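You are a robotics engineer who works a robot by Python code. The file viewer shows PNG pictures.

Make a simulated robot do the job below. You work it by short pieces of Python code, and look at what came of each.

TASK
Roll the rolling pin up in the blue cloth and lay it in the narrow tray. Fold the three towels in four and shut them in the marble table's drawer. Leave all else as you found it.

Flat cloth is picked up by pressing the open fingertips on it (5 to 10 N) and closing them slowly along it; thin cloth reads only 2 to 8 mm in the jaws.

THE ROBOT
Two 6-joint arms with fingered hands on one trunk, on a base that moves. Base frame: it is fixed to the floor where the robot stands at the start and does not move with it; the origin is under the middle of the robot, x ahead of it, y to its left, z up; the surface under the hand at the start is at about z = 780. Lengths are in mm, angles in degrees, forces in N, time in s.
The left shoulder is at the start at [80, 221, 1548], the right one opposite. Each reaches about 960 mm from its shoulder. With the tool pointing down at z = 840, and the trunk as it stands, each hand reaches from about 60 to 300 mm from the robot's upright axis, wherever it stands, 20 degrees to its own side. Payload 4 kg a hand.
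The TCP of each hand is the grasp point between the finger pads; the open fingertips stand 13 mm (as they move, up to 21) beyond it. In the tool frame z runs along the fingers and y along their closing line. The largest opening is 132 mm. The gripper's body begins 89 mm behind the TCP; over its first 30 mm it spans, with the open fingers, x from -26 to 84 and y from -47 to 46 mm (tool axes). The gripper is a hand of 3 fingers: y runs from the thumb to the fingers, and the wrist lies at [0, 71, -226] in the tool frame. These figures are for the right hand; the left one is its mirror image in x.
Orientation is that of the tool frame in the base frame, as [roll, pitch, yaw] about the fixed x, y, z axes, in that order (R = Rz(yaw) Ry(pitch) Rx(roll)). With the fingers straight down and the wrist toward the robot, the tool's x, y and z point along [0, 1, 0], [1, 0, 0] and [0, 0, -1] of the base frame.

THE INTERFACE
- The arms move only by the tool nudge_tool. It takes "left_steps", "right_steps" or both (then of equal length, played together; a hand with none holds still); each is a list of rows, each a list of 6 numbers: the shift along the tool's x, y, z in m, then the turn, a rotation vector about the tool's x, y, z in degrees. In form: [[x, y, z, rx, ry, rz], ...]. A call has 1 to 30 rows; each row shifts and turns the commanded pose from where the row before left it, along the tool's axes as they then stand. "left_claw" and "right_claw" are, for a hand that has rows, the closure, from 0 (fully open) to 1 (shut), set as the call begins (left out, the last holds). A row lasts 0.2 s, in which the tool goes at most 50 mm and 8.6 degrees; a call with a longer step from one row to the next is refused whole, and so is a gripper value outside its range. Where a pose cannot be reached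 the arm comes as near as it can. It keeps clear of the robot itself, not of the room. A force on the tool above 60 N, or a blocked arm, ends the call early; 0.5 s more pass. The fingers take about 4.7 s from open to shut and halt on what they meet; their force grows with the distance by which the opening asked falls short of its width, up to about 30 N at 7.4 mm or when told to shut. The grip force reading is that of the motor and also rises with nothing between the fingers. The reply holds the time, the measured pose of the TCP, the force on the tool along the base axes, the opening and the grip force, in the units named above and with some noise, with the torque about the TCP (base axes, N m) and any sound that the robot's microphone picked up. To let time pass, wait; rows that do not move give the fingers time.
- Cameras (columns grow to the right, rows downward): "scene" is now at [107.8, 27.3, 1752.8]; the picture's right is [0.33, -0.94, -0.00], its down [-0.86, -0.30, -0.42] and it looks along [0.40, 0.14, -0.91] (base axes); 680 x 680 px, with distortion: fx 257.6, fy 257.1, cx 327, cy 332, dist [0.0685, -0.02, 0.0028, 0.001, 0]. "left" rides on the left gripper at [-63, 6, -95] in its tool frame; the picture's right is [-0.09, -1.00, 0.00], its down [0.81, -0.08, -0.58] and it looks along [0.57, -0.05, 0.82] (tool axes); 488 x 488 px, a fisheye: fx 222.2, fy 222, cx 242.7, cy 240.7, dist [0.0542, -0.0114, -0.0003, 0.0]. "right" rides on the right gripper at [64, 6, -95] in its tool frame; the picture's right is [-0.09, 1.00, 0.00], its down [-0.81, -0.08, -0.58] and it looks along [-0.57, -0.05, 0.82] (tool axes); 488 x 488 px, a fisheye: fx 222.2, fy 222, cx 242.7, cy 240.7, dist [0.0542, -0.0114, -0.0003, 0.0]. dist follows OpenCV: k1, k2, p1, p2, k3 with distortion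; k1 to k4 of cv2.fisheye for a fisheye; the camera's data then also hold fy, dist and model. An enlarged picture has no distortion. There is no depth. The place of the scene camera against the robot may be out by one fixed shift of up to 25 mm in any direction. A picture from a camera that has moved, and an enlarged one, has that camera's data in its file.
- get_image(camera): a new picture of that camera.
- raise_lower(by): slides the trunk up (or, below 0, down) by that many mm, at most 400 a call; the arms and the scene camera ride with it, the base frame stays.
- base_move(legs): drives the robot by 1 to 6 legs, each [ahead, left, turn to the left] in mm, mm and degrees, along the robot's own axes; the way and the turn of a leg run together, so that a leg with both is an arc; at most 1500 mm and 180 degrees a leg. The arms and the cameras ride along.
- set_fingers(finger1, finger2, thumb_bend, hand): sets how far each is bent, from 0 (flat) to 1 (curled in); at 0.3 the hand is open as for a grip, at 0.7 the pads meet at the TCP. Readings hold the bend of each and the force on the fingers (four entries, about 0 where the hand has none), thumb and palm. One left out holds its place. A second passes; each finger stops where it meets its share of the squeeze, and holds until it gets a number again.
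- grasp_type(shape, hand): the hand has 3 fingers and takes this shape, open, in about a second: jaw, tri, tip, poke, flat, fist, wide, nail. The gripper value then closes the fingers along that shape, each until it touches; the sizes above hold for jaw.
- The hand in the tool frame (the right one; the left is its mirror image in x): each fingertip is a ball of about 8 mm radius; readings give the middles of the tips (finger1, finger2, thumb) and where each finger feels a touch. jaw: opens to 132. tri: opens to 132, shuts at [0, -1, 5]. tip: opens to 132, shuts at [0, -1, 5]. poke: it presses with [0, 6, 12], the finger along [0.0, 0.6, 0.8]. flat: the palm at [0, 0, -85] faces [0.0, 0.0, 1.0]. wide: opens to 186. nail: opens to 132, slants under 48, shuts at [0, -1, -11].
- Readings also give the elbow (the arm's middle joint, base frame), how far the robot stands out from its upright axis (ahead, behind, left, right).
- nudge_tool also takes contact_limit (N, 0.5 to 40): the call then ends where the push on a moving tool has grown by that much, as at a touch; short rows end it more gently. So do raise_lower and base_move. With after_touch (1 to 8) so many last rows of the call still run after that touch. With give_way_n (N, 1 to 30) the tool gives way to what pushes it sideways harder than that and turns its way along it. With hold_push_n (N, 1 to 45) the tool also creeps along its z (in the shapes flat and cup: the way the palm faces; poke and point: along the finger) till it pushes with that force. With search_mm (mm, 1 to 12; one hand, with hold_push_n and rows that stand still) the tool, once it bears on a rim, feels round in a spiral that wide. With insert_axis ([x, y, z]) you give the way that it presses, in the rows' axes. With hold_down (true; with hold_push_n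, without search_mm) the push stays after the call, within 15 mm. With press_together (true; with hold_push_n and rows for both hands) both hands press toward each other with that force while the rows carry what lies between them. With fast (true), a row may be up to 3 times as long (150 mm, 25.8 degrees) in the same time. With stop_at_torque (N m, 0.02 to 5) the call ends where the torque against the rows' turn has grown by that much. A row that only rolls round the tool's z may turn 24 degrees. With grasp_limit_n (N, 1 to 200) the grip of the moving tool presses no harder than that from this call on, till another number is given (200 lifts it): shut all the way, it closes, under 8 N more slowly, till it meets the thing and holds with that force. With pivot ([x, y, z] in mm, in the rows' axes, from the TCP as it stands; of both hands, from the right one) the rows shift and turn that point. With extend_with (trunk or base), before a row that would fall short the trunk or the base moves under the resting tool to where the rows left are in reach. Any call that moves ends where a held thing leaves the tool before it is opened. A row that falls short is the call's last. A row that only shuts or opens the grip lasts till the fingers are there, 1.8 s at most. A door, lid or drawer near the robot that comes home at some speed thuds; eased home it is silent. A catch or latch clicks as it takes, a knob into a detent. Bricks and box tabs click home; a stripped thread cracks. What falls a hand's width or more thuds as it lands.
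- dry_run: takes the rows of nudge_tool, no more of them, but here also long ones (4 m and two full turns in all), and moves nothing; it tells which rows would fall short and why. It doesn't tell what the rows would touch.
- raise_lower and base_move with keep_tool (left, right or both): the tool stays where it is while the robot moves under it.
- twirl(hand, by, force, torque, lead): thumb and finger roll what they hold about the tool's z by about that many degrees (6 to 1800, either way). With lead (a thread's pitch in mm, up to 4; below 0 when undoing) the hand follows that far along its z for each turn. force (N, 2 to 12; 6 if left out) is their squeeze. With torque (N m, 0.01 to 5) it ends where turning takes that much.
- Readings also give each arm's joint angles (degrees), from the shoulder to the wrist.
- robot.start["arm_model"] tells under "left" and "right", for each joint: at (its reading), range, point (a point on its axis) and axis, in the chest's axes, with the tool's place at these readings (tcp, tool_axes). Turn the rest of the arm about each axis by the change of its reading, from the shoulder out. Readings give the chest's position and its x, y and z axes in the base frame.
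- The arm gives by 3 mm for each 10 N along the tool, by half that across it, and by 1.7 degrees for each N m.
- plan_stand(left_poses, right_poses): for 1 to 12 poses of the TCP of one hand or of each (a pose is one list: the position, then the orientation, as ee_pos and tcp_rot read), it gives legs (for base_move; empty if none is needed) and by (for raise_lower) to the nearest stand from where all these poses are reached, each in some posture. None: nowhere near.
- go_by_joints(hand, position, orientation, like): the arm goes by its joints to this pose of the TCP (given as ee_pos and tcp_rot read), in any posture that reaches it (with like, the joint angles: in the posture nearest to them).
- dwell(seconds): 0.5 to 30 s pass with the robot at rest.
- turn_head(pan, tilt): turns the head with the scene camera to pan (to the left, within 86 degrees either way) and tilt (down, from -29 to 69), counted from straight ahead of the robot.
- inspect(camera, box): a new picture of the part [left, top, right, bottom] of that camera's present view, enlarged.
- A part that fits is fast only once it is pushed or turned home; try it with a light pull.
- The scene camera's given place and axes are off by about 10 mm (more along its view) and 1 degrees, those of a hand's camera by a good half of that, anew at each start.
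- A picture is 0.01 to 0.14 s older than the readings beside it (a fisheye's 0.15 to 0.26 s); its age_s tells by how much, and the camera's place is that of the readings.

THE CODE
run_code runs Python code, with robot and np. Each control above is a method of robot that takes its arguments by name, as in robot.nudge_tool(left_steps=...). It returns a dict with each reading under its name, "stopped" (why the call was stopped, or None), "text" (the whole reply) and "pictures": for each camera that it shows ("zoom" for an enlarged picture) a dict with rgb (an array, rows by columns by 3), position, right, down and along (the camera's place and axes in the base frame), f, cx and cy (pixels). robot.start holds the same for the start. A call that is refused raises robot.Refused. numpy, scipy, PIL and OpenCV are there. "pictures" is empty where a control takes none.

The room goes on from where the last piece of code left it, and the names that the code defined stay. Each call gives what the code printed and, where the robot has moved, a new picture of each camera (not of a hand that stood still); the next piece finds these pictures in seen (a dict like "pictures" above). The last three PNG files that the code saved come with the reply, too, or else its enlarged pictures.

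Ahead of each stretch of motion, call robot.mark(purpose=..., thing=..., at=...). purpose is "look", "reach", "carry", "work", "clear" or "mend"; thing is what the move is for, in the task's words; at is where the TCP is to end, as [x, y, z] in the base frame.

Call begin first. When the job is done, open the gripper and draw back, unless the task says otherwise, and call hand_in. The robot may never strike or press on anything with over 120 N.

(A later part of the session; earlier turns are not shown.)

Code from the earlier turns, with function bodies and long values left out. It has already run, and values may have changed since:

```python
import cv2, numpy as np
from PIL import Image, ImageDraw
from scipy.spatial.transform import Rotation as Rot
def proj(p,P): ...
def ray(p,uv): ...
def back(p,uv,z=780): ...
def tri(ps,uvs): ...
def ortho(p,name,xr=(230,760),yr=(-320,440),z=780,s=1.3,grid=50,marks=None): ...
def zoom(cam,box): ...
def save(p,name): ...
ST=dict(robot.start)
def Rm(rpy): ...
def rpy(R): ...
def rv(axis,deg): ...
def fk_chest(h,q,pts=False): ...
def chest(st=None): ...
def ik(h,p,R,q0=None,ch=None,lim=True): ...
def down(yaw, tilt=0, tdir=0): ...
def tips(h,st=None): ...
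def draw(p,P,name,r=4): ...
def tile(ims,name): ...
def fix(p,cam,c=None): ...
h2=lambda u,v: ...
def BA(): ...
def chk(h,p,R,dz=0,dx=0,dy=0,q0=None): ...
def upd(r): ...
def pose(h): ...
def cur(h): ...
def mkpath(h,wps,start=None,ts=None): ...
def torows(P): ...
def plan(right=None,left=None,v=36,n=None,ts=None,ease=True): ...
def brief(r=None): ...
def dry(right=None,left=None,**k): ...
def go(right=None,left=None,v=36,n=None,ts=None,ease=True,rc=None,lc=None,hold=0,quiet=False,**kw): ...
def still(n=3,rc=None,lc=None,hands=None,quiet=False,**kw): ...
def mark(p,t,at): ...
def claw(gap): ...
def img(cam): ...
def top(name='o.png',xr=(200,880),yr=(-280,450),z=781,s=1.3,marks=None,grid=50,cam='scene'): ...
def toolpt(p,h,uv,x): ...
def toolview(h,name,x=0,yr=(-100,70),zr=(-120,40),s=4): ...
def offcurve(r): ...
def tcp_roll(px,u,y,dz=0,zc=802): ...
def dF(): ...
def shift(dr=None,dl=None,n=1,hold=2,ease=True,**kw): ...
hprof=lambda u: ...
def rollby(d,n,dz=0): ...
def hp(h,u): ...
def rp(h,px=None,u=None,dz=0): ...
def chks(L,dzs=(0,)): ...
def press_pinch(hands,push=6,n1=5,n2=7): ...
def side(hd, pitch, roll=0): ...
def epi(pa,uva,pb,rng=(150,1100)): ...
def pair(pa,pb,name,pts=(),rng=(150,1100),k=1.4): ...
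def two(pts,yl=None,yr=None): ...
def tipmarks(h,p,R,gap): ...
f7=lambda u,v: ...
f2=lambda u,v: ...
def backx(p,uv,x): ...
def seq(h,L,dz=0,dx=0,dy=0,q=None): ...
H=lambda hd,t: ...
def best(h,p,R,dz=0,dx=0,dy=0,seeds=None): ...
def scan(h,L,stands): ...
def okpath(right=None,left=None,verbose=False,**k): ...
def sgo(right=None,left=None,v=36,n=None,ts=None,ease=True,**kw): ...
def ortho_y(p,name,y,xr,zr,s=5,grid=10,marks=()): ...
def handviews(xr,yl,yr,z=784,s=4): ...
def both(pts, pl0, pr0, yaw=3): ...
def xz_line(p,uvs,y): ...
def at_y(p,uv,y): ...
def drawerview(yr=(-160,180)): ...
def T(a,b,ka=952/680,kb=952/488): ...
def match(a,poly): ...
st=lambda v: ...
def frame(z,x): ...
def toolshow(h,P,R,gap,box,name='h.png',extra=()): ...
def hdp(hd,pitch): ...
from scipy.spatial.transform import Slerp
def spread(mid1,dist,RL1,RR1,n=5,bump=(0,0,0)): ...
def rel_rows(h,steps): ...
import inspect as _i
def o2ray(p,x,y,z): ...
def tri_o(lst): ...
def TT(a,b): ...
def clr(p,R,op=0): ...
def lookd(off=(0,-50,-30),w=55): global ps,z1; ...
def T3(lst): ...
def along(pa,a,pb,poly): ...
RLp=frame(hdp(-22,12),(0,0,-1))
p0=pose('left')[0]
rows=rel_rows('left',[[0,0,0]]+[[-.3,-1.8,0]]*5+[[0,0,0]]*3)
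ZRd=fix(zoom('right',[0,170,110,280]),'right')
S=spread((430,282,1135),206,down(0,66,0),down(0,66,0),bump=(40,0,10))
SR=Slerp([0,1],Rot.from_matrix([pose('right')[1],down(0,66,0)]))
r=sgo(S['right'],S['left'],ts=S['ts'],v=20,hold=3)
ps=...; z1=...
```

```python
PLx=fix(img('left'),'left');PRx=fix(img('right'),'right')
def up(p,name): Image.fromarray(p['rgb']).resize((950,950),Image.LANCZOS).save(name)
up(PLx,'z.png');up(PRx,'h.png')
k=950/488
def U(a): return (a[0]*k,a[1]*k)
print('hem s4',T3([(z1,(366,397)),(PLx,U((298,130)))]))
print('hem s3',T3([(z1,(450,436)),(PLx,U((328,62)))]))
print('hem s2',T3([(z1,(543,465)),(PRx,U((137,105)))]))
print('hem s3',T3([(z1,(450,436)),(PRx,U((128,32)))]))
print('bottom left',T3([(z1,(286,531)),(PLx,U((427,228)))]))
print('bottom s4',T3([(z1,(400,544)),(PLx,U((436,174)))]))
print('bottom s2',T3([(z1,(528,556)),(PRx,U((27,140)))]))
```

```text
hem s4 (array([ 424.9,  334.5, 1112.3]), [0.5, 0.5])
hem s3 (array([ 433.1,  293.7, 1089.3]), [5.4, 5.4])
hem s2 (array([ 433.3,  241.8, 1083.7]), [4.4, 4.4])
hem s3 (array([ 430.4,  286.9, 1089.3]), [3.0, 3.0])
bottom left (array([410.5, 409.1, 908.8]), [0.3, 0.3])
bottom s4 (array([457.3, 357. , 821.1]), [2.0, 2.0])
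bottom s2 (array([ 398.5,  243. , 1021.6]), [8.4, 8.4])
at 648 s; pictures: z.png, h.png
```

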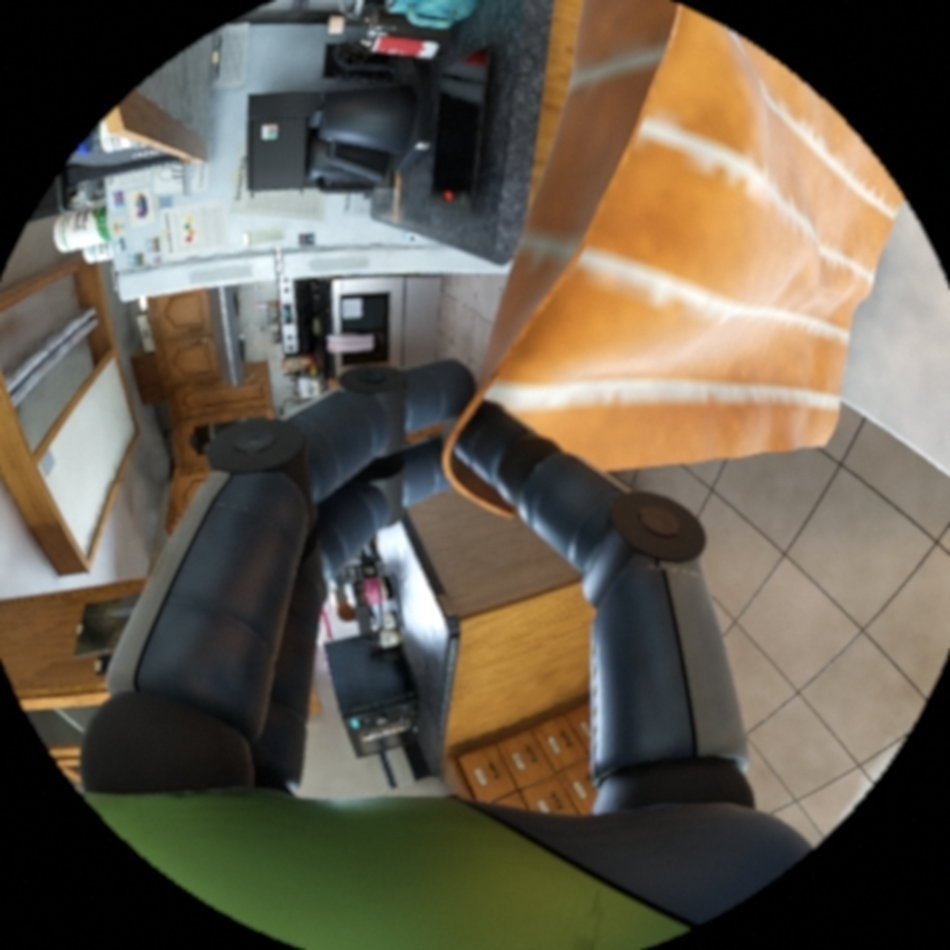

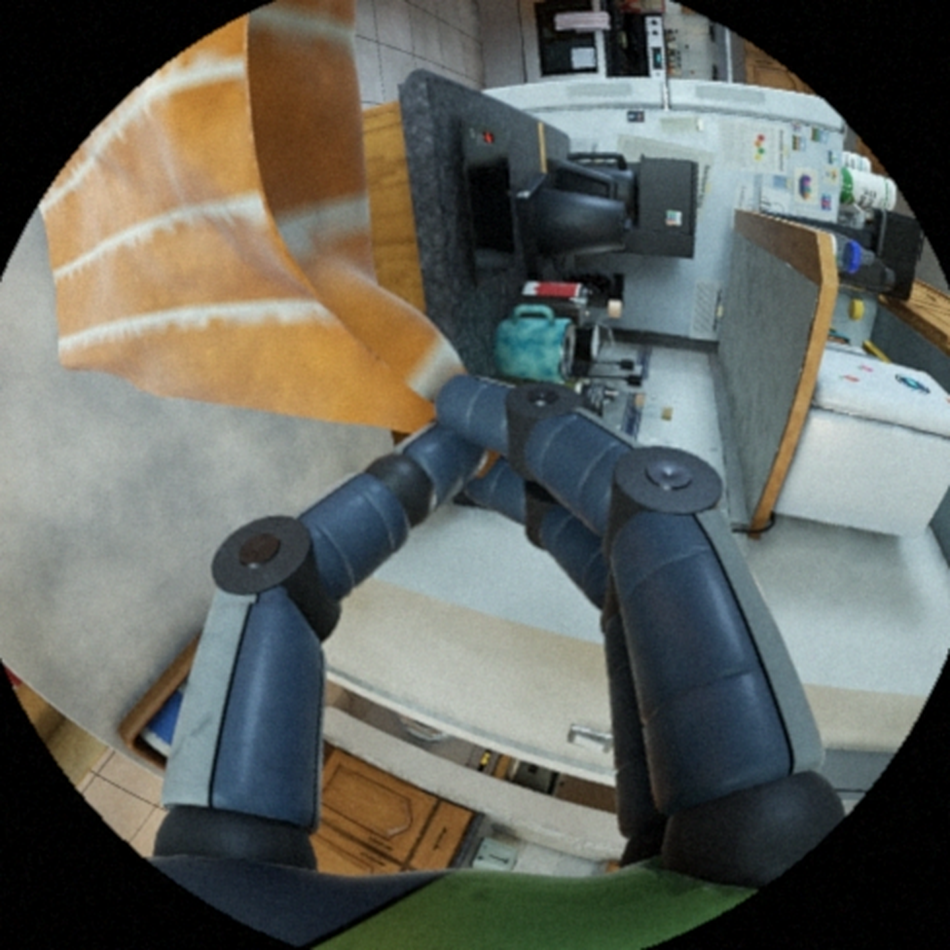

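```python
YL,YR=385,163
r=sgo(**two([(425,1135,60)]),n=5,hold=3)
print(ST['right_fingertips'],ST['left_fingertips'])
def look2(c=(440,275,1020),w=85):
    global ps,z1,PLx,PRx
    ps=fix(img('scene'),'scene');u=proj(ps,[c])[0]
    z1=fix(zoom('scene',[int(u[0]-w),int(u[1]-w),int(u[0]+w),int(u[1]+w)]),'scene');up(z1,'z.png')
    PLx=fix(img('left'),'left');PRx=fix(img('right'),'right')
    tile([Image.fromarray(p['rgb']).resize((950,950),Image.LANCZOS) for p in(PLx,PRx)],'h.png')
look2()
```

```text
R [425.2, 163.0, 1135.0] [120.1, 0.1, 90.0] F [0.5, -2.0, 3.4] gap 0.0 ff 11.2 q [-55, -5, 118, -17, -102, 50]
L [425.0, 385.4, 1135.2] [119.9, 0.1, 90.2] F [1.8, 0.0, 2.2] gap 0.0 ff 11.8 q [16, -27, 136, 6, -90, -15]
t 649.2 base [-7.5, 110.1, -0.2] chest z 1583.3 ["left joints allow a turn about the tool's z of: [140.0, -10.0]", "right joints allow a turn about the tool's z of: [100.0, -40.0]"]
[[12.5, 2.0, 5.1], [-12.4, 5.9, 6.2], [0.6, -2.7, 3.9]] [[-12.7, 5.4, 6.0], [11.7, 4.9, 5.7], [0.5, -6.5, 4.9]]
at 649 s; pictures: scene, right, left, z.png, h.png
```

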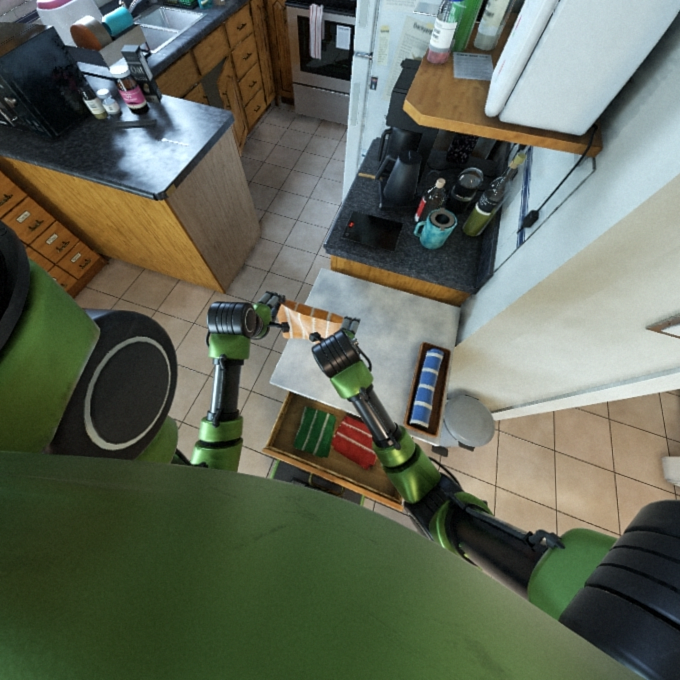

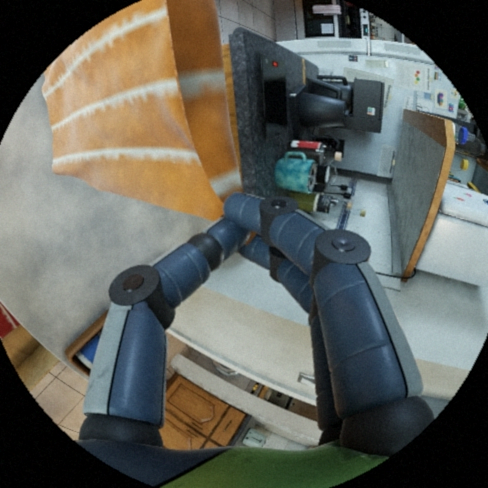

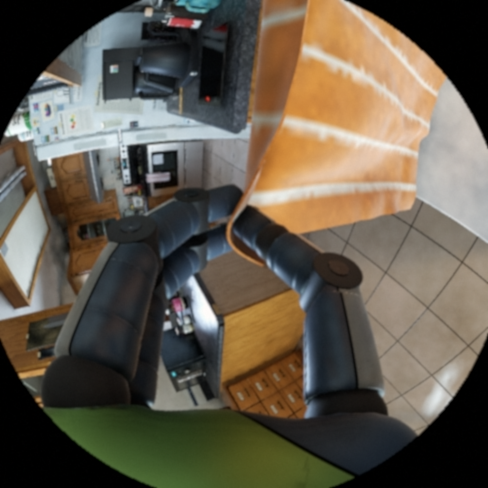

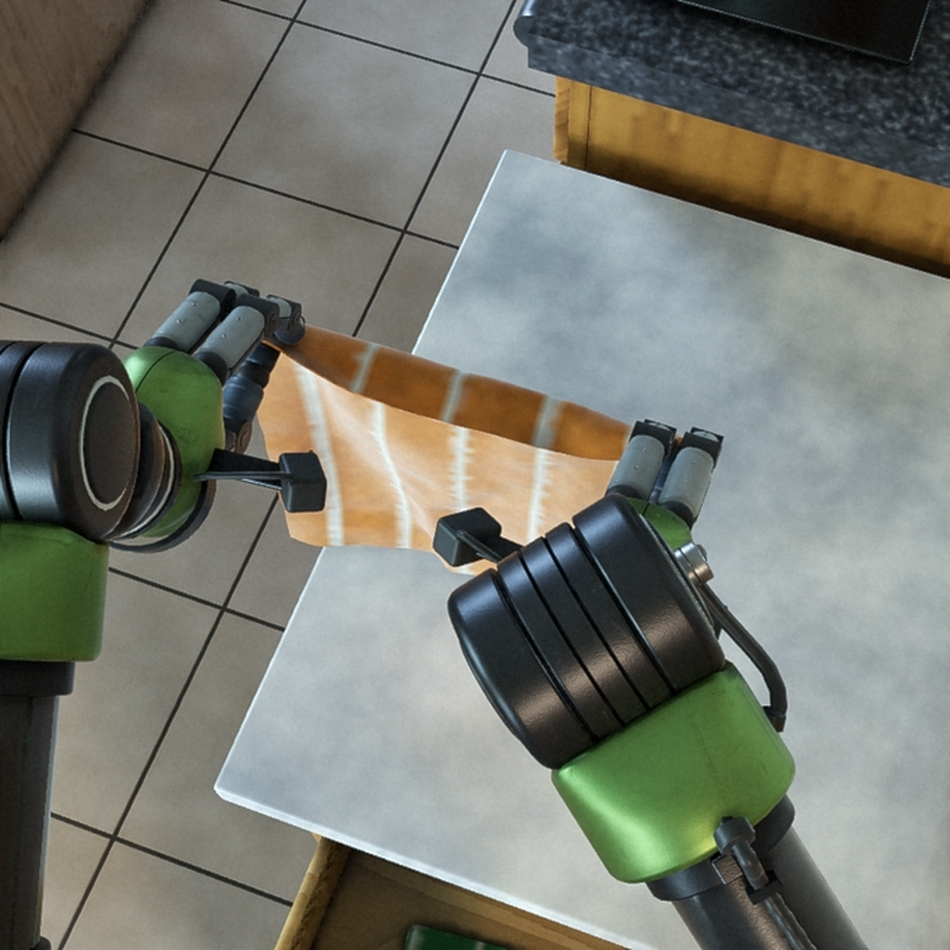

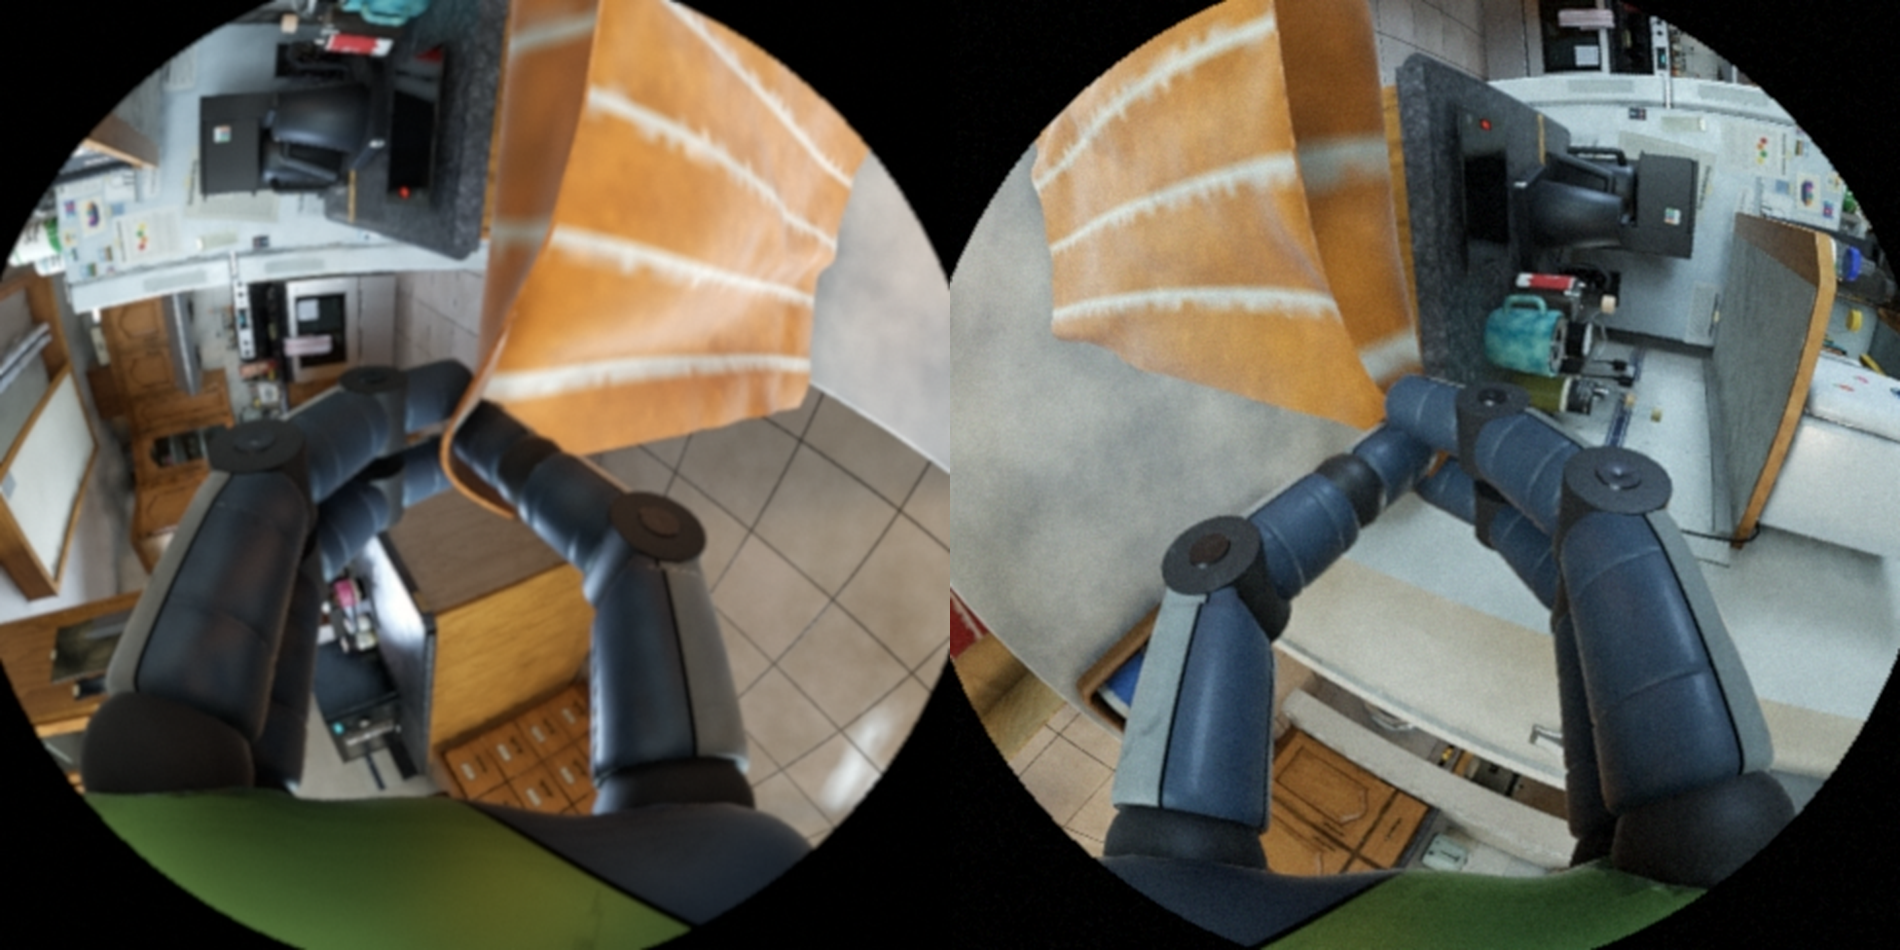

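```python
ZRb=fix(zoom('right',[15,60,155,200]),'right');up(ZRb,'z.png')
ZLb=fix(zoom('left',[335,65,485,215]),'left');up(ZLb,'h.png')
ps=fix(img('scene'),'scene');u=proj(ps,[(430,280,850)])[0]
ZSb=fix(zoom('scene',[int(u[0]-48),int(u[1]-48),int(u[0]+48),int(u[1]+48)]),'scene');up(ZSb,'o.png')
print(ZRb['position'],ZLb['position'],ZSb['position'])
```

```text
[ 350.1  222.1 1188.4] [ 341.1  326.1 1185.9] [ 106.9  121.6 1782.5]
at 649 s; pictures: z.png, h.png, o.png
```

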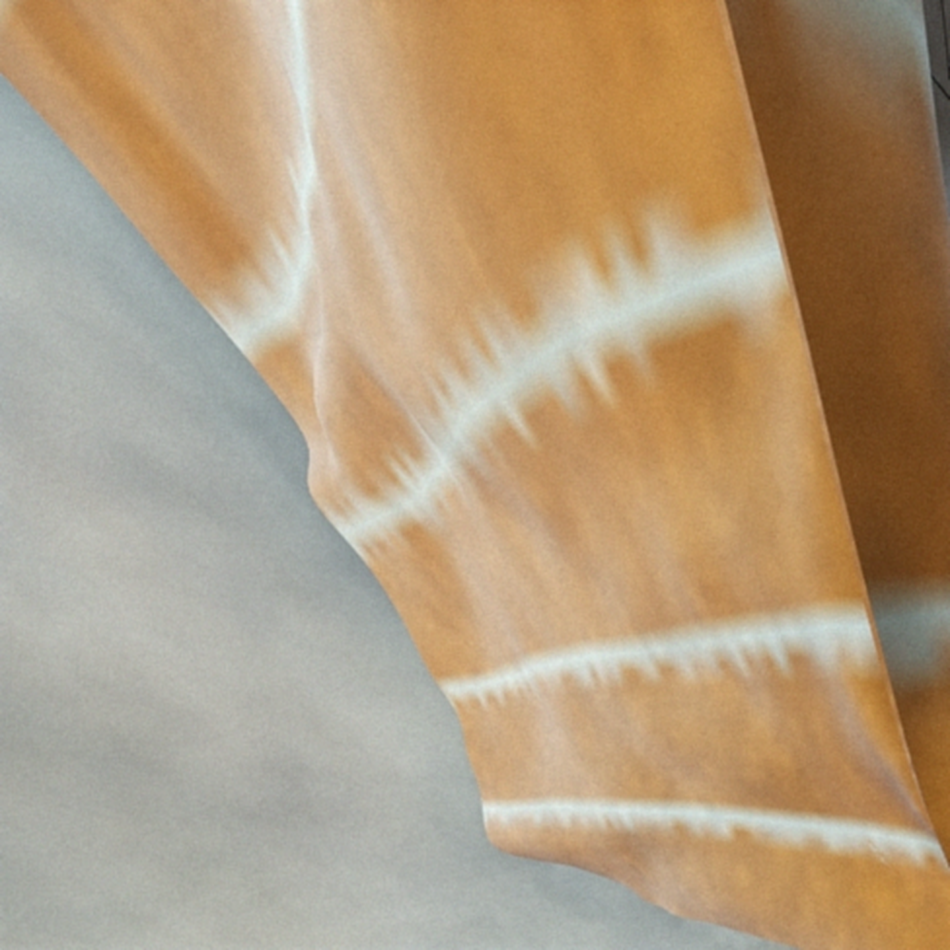

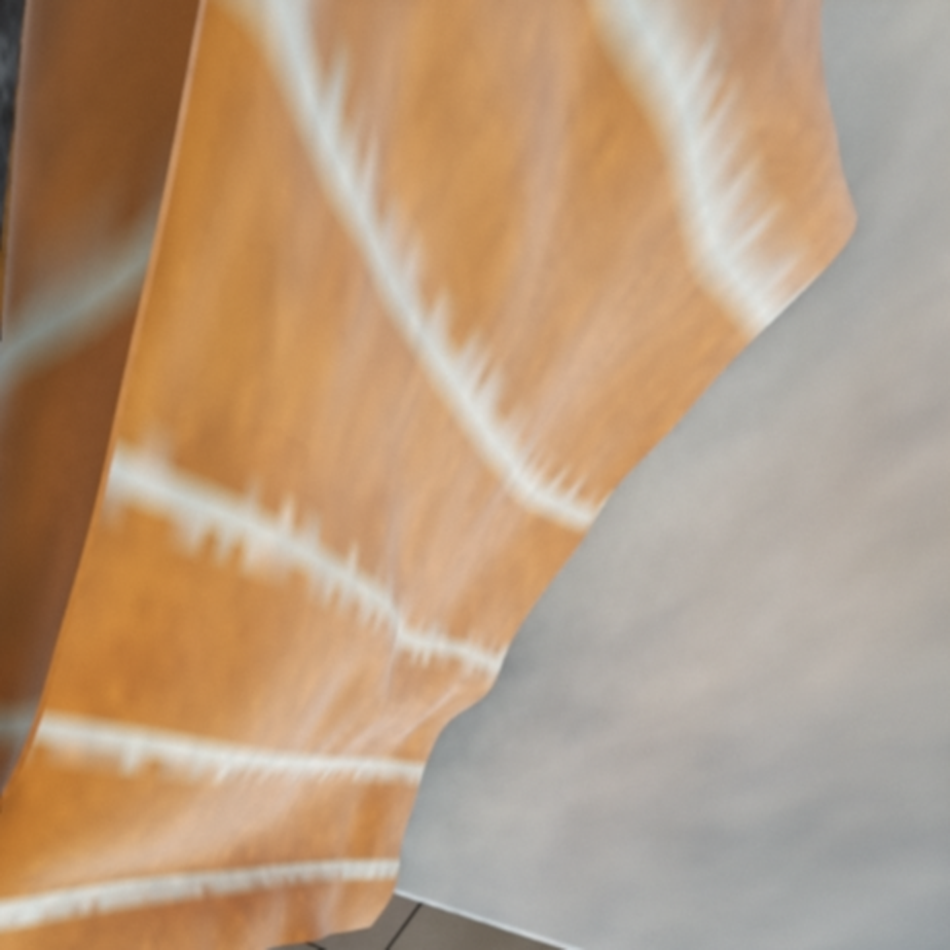

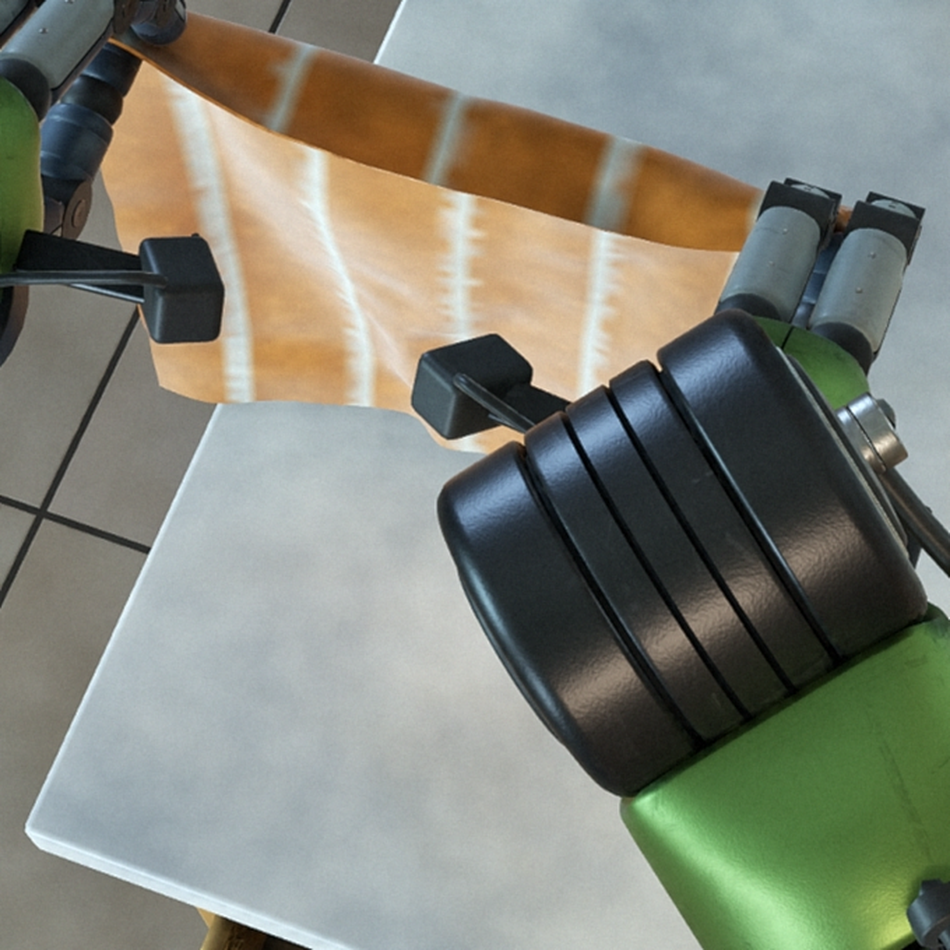

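```python
for n,a,b in [('s1',(482,808),(770,320)),('s2',(445,690),(595,520)),('s3',(352,535),(500,665)),('s4',(235,340),(422,772)),('corner R',(492,845),(857,215))]:
    print(n,T3([(ZRb,a),(ZLb,b)]))
for n,a,b in [('s4',(362,405),(422,772)),('s5',(240,402),(398,868)),('corner L',(160,386),(372,926)),('corner L2',(200,400),(372,926))]:
    print(n,T3([(ZSb,a),(ZLb,b)]))
```

```text
s1 (array([433.7, 205.1, 833.1]), [0.2, 0.2])
s2 (array([447.1, 249.7, 830.3]), [0.7, 0.7])
s3 (array([447.9, 297.4, 832.6]), [1.4, 1.4])
s4 (array([450.3, 342.7, 834.4]), [0.5, 0.5])
corner R (array([427. , 190.8, 842.8]), [0.8, 0.8])
s4 (array([454.3, 342.8, 824. ]), [1.3, 1.3])
s5 (array([435.4, 387.2, 835. ]), [1.1, 1.1])
corner L (array([424.1, 413.7, 856.7]), [0.9, 0.9])
corner L2 (array([435.4, 415.9, 818.6]), [9.0, 9.0])
at 649 s; pictures: none, as the robot has not moved
```

```python
YL,YR=383,157
for h,y in(('left',YL),('right',YR)):
    L={'%d/%d'%(x,z):((x,y,z),down(0,t,0)) for x,z,t in [(385,1104,48),(430,1071,46),(500,1040,45),(580,982,44),(625,935,42),(580,925,40),(500,880,38),(435,803,36)]}
    scan(h,L,[(0,0,0),(-60,0,0)])
```

```text
stand dz,dx,dy (0, 0, 0)
   385/1104 [  16.  -27.  136.    2. -101.  -15.] 0
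   430/1071 [  13.  -19.  126.    1. -101.  -12.] 0
   500/1040 [ 10.  -8. 112.   1. -98. -10.] 0
   580/982 [  8.   4.  89.   1. -89.  -8.] 0
   625/935 [  7.  13.  70.   0. -81.  -7.] 0
   580/925 [  8.   7.  76.  -0. -84.  -7.] 0
   500/880 [  9.  -2.  81.  -0. -80.  -9.] 0
   435/803 [ 11.  -6.  70.  -1. -69. -10.] 0
stand dz,dx,dy (-60, 0, 0)
   385/1104 [  16.  -23.  144.    2. -113.  -15.] 0
   430/1071 [  13.  -16.  134.    1. -112.  -12.] 0
   500/1040 [  10.   -6.  120.    1. -109.   -9.] 0
   580/982 [  8.   4.  99.   1. -99.  -8.] 0
   625/935 [  7.  12.  82.   0. -92.  -7.] 0
   580/925 [  8.   6.  88.  -0. -94.  -7.] 0
   500/880 [  9.  -4.  93.  -0. -91.  -9.] 0
   435/803 [ 11. -10.  86.  -1. -80. -11.] 0
stand dz,dx,dy (0, 0, 0)
   385/1104 [ -54.   -5.  118.   -7. -109.   52.] 0
   430/1071 [ -48.   -1.  109.   -4. -104.   46.] 0
   500/1040 [-40.   6.  96.  -3. -98.  40.] 0
   580/982 [-34.  17.  72.  -2. -86.  34.] 0
   625/935 [-31.  28.  48.  -1. -74.  31.] 0
   580/925 [-33.  21.  57.   0. -79.  33.] 0
   500/880 [-38.  13.  62.   1. -77.  38.] 0
   435/803 [-43.  12.  49.   3. -64.  42.] 0
stand dz,dx,dy (-60, 0, 0)
   385/1104 [ -54.   -3.  125.   -8. -115.   51.] 14
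   430/1071 [ -48.    1.  117.   -5. -114.   46.] 0
   500/1040 [ -40.    8.  104.   -3. -108.   39.] 0
   580/982 [-34.  16.  83.  -2. -96.  34.] 0
   625/935 [-31.  24.  64.  -1. -87.  31.] 0
   580/925 [-33.  19.  71.   0. -90.  33.] 0
   500/880 [-38.  10.  77.   1. -88.  38.] 0
   435/803 [-43.   6.  69.   3. -78.  42.] 0
at 649 s; pictures: none, as the robot has not moved
```

```python
YL,YR=362,136
mark('work','orange towel',[510,136,1035])
r=sgo(**two([(400,1122,54),(384,1103,49),(398,1084,47),(440,1068,46),(510,1035,45)]),v=16,hold=1)
print(ST['right_fingertips'],ST['left_fingertips'])
look2(c=(460,250,870),w=75)
```

```text
R [509.6, 135.6, 1034.7] [135.1, 0.2, 89.8] F [0.5, -1.7, 2.7] gap 0.0 ff 12.0 q [-38, 4, 97, -3, -98, 37]
L [509.5, 362.1, 1033.8] [135.0, -0.4, 89.8] F [1.0, 0.6, 2.0] gap 0.0 ff 11.9 q [6, -8, 111, 0, -98, -6]
t 653.1 base [-7.5, 110.1, -0.2] chest z 1583.3 ["left joints allow a turn about the tool's z of: [160.0, -180.0]", "right joints allow a turn about the tool's z of: [120.0, -210.0]"]
[[12.5, 2.0, 5.1], [-12.4, 5.9, 6.2], [0.6, -2.7, 3.9]] [[-12.7, 5.4, 6.0], [11.7, 4.9, 5.7], [0.5, -6.5, 4.9]]
at 653 s; pictures: scene, right, left, z.png, h.png
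```

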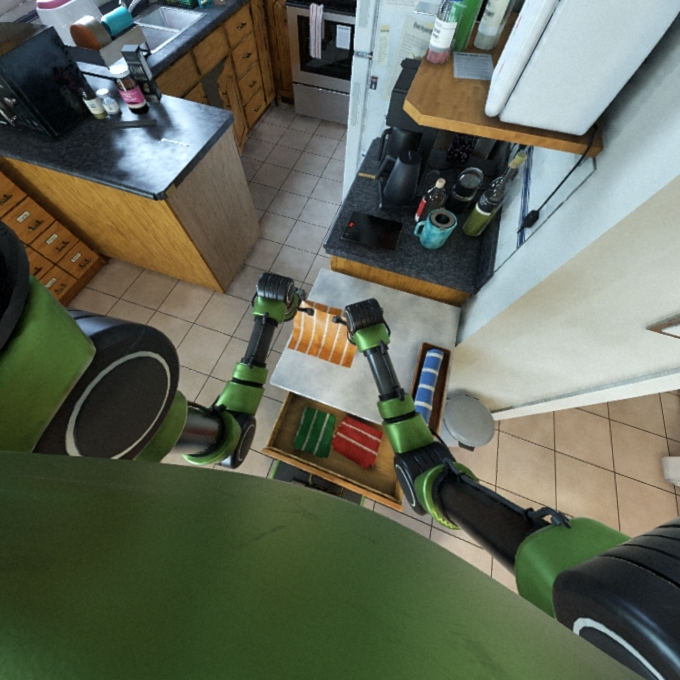

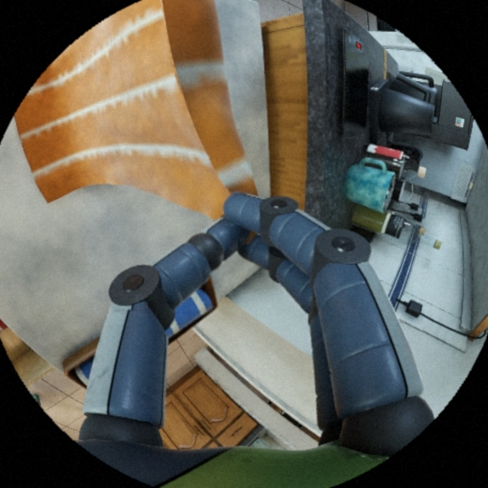

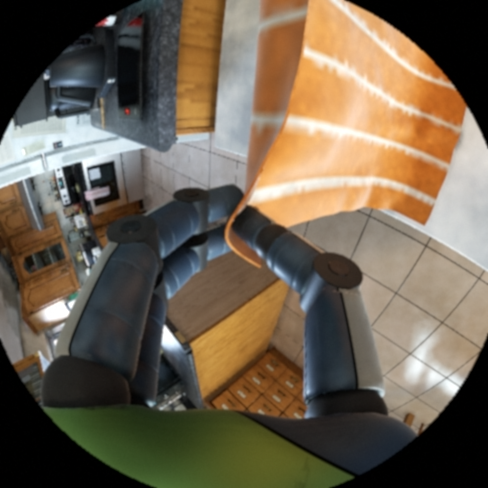

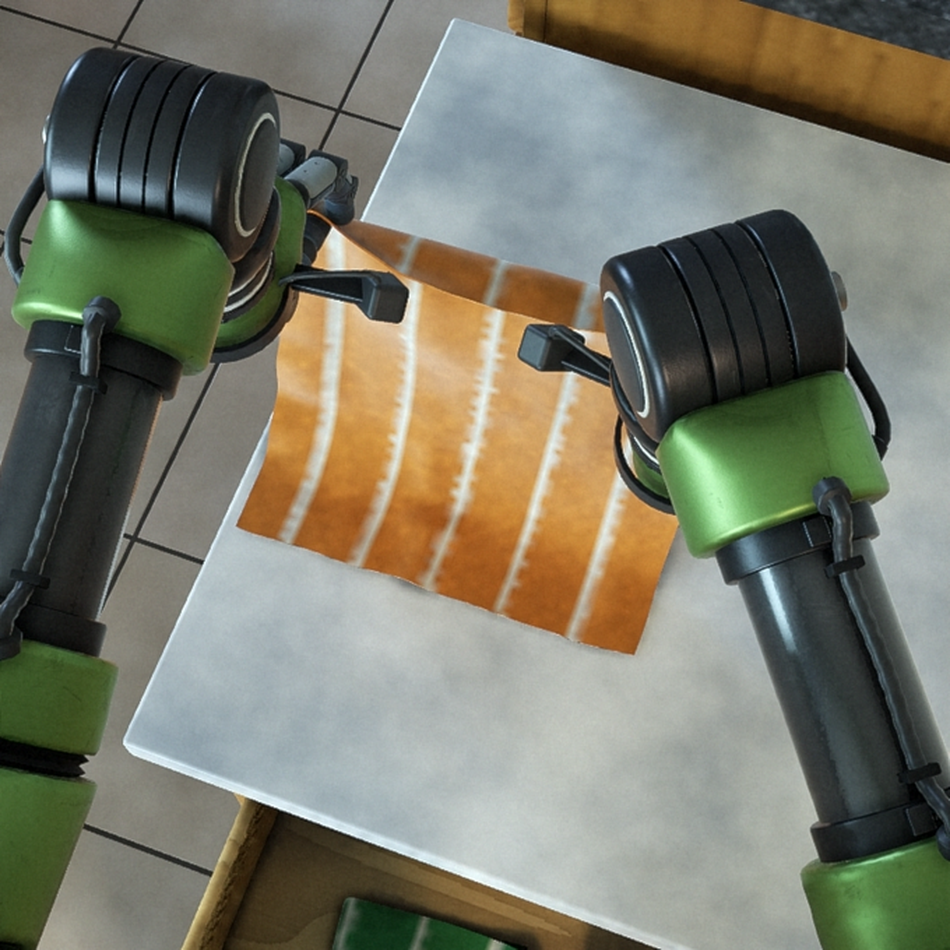

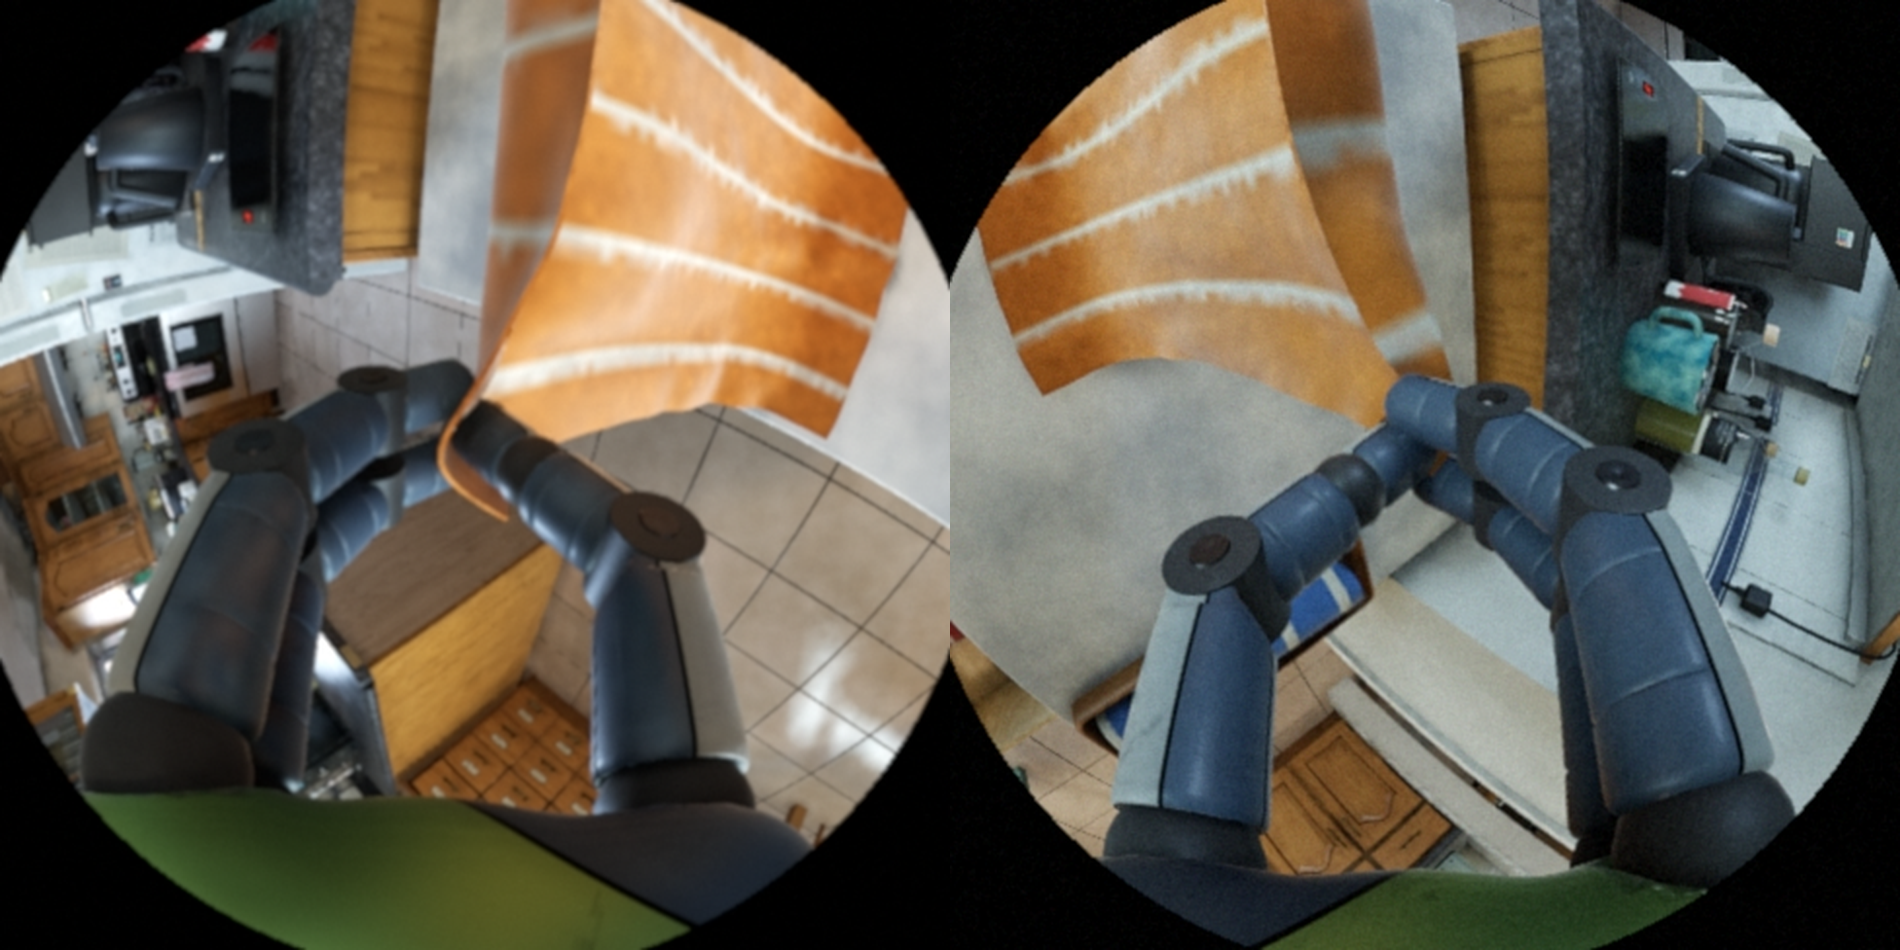

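```python
for n,a in [('BL',(236,525)),('BR',(635,655))]: print(n,back(z1,[np.array(a)*z1['rgb'].shape[1]/950],781))
r=sgo(**two([(560,985,43),(596,940,41)]),v=16,hold=1)
print(ST['right_fingertips'],ST['left_fingertips'])
top('o.png',xr=(360,680),yr=(90,430),z=781,s=2.8,grid=20)
handviews((370,640),(250,420),(90,260),z=781,s=4)
```

```text
BL [[412.3 401.3 781. ]]
BR [[416.5 129.9 781. ]]
R [596.4, 136.2, 941.0] [138.8, -0.2, 89.9] F [0.5, -1.9, 2.8] gap 0.0 ff 12.1 q [-30, 19, 63, 0, -81, 30]
L [596.0, 361.3, 940.1] [138.8, 0.1, 89.7] F [1.3, 0.3, 1.6] gap 0.0 ff 12.0 q [4, 8, 79, 0, -85, -5]
t 656.1 base [-7.5, 110.1, -0.2] chest z 1583.3 ["left joints allow a turn about the tool's z of: [160.0, -170.0]", "right joints allow a turn about the tool's z of: [290.0, -330.0]"]
[[12.5, 2.0, 5.1], [-12.4, 5.9, 6.2], [0.6, -2.7, 3.9]] [[-12.7, 5.4, 6.0], [11.7, 4.9, 5.7], [0.1, -6.3, 3.9]]
at 656 s; pictures: scene, right, left, o.png, h.png
```

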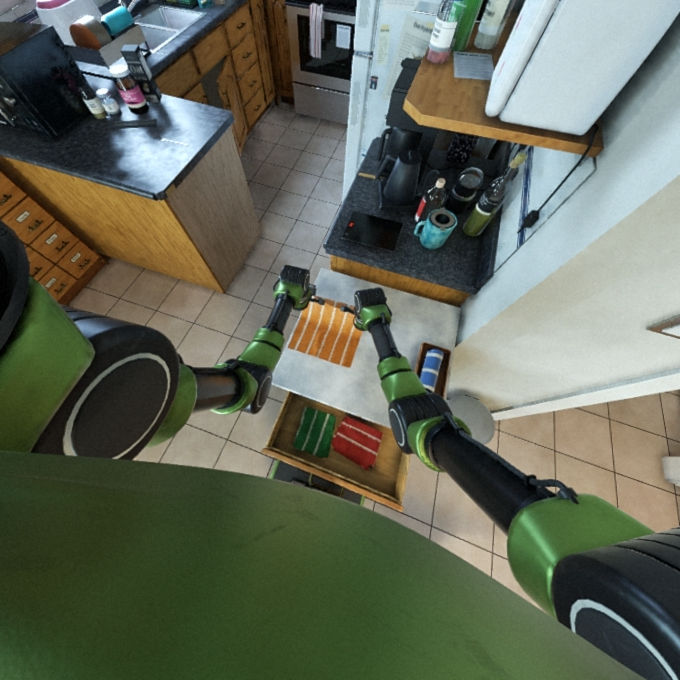

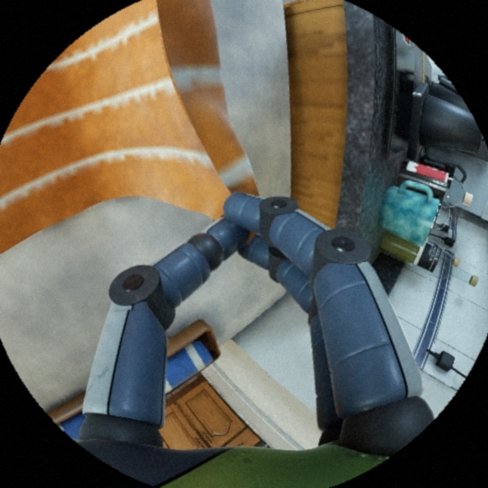

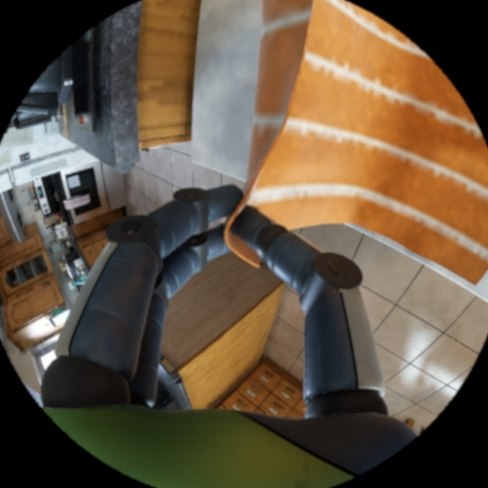

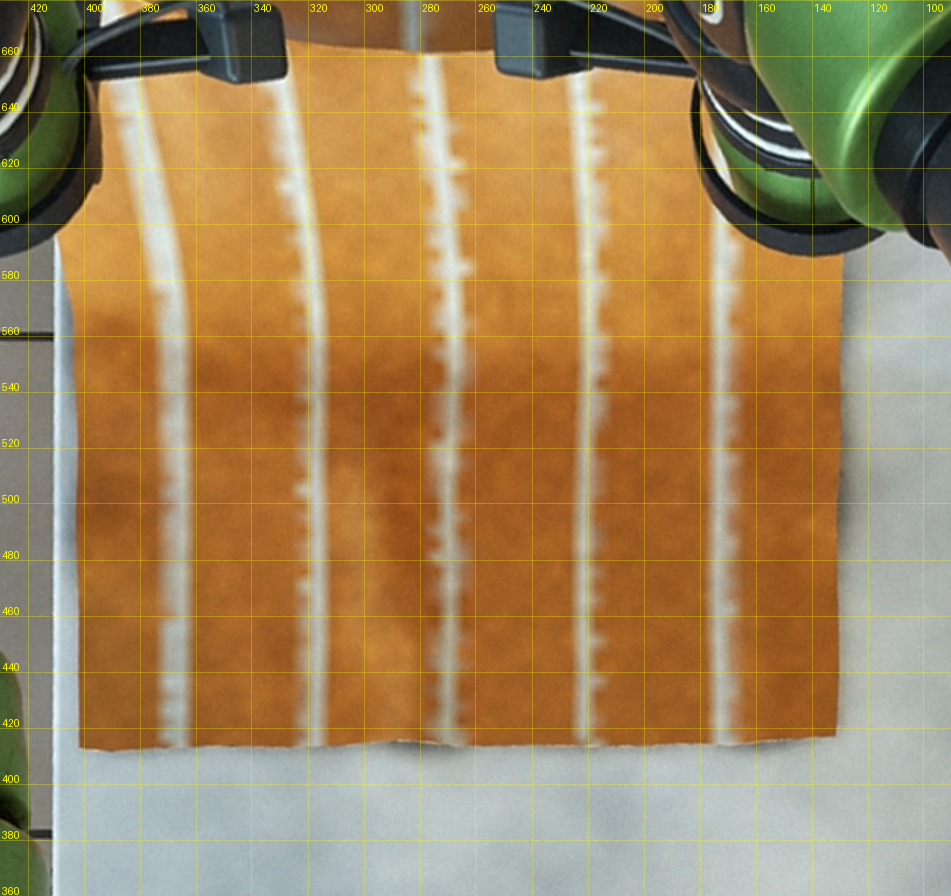

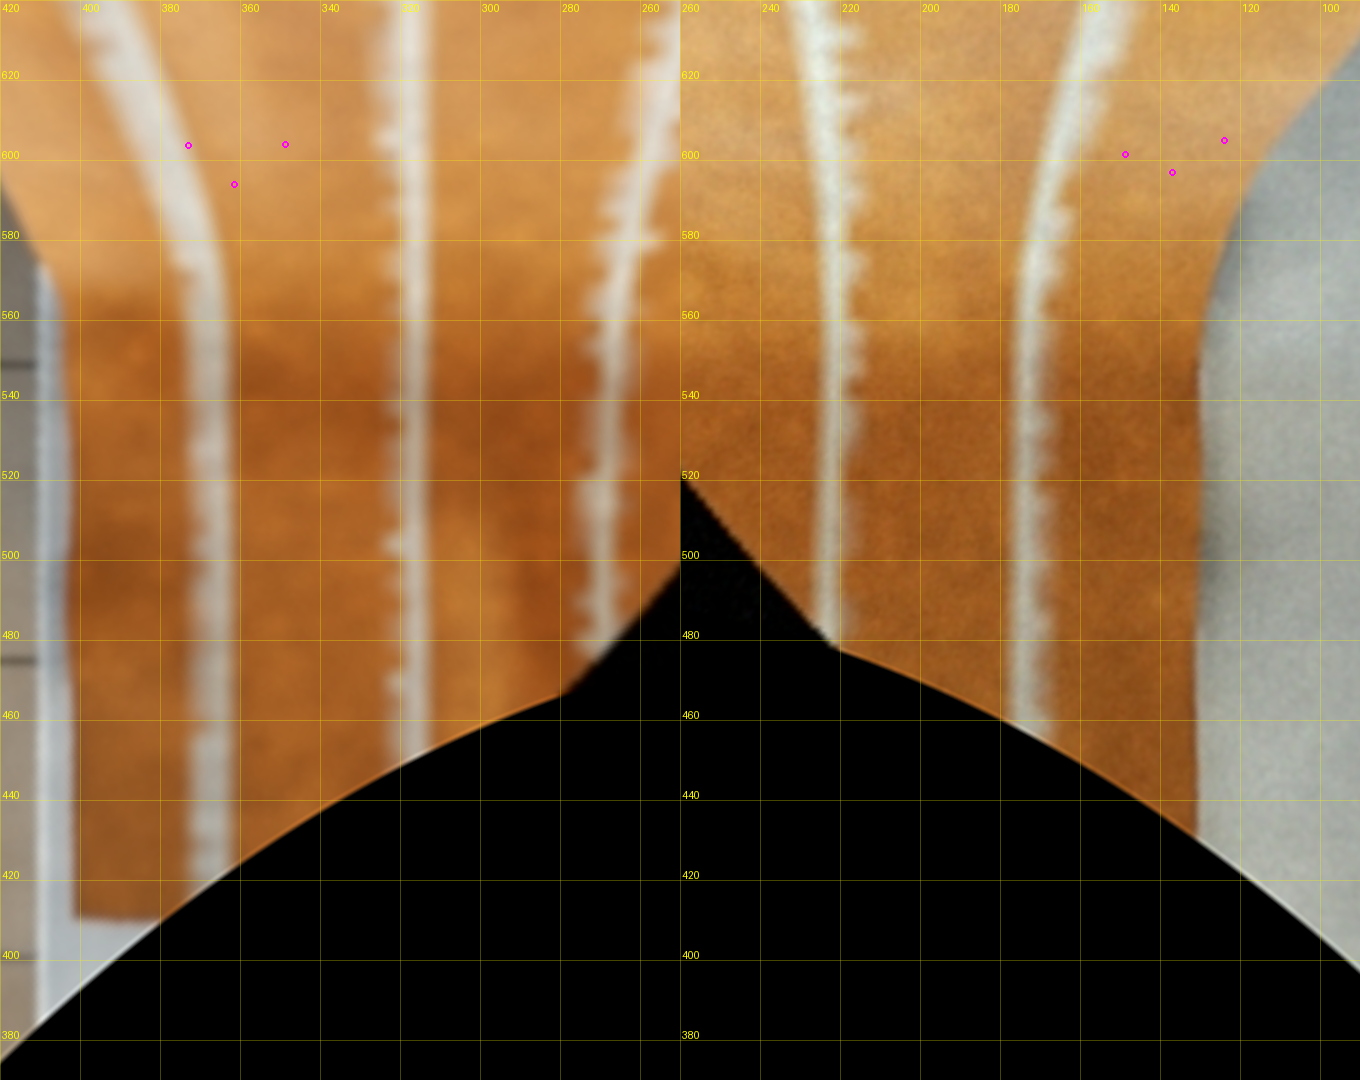

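```python
mark('work','orange towel',[426,148,815])
pts=[(565,928,40,364),(495,882,38,369),(446,842,37,372),(432,820,36,373)]
W=dict(left=[((x,y,z),down(0,t,0)) for x,z,t,y in pts],right=[((x-1,y-226,z),down(0,t,0)) for x,z,t,y in pts])
r=sgo(**W,v=16,hold=1)
print(ST['right_fingertips'],ST['left_fingertips'])
top('o.png',xr=(360,680),yr=(90,430),z=783,s=2.8,grid=20)
handviews((370,560),(270,430),(90,250),z=783,s=5)
```

```text
R [430.8, 146.4, 820.3] [144.0, 0.0, 90.2] F [1.1, -1.2, 2.6] gap 0.0 ff 11.9 q [-43, 7, 60, 3, -70, 41]
L [431.7, 372.2, 821.2] [144.2, 0.2, 90.2] F [1.4, -0.2, 1.7] gap 0.0 ff 12.2 q [9, -9, 77, 0, -73, -8]
t 659.9 base [-7.5, 110.1, -0.2] chest z 1583.3 ["left joints allow a turn about the tool's z of: [150.0, -180.0]", "right joints allow a turn about the tool's z of: [100.0, -240.0]"]
[[12.5, 2.0, 5.1], [-12.4, 5.9, 6.2], [0.6, -2.7, 3.9]] [[-12.7, 5.4, 6.0], [11.7, 4.9, 5.7], [0.1, -6.3, 3.9]]
at 660 s; pictures: scene, right, left, o.png, h.png
```

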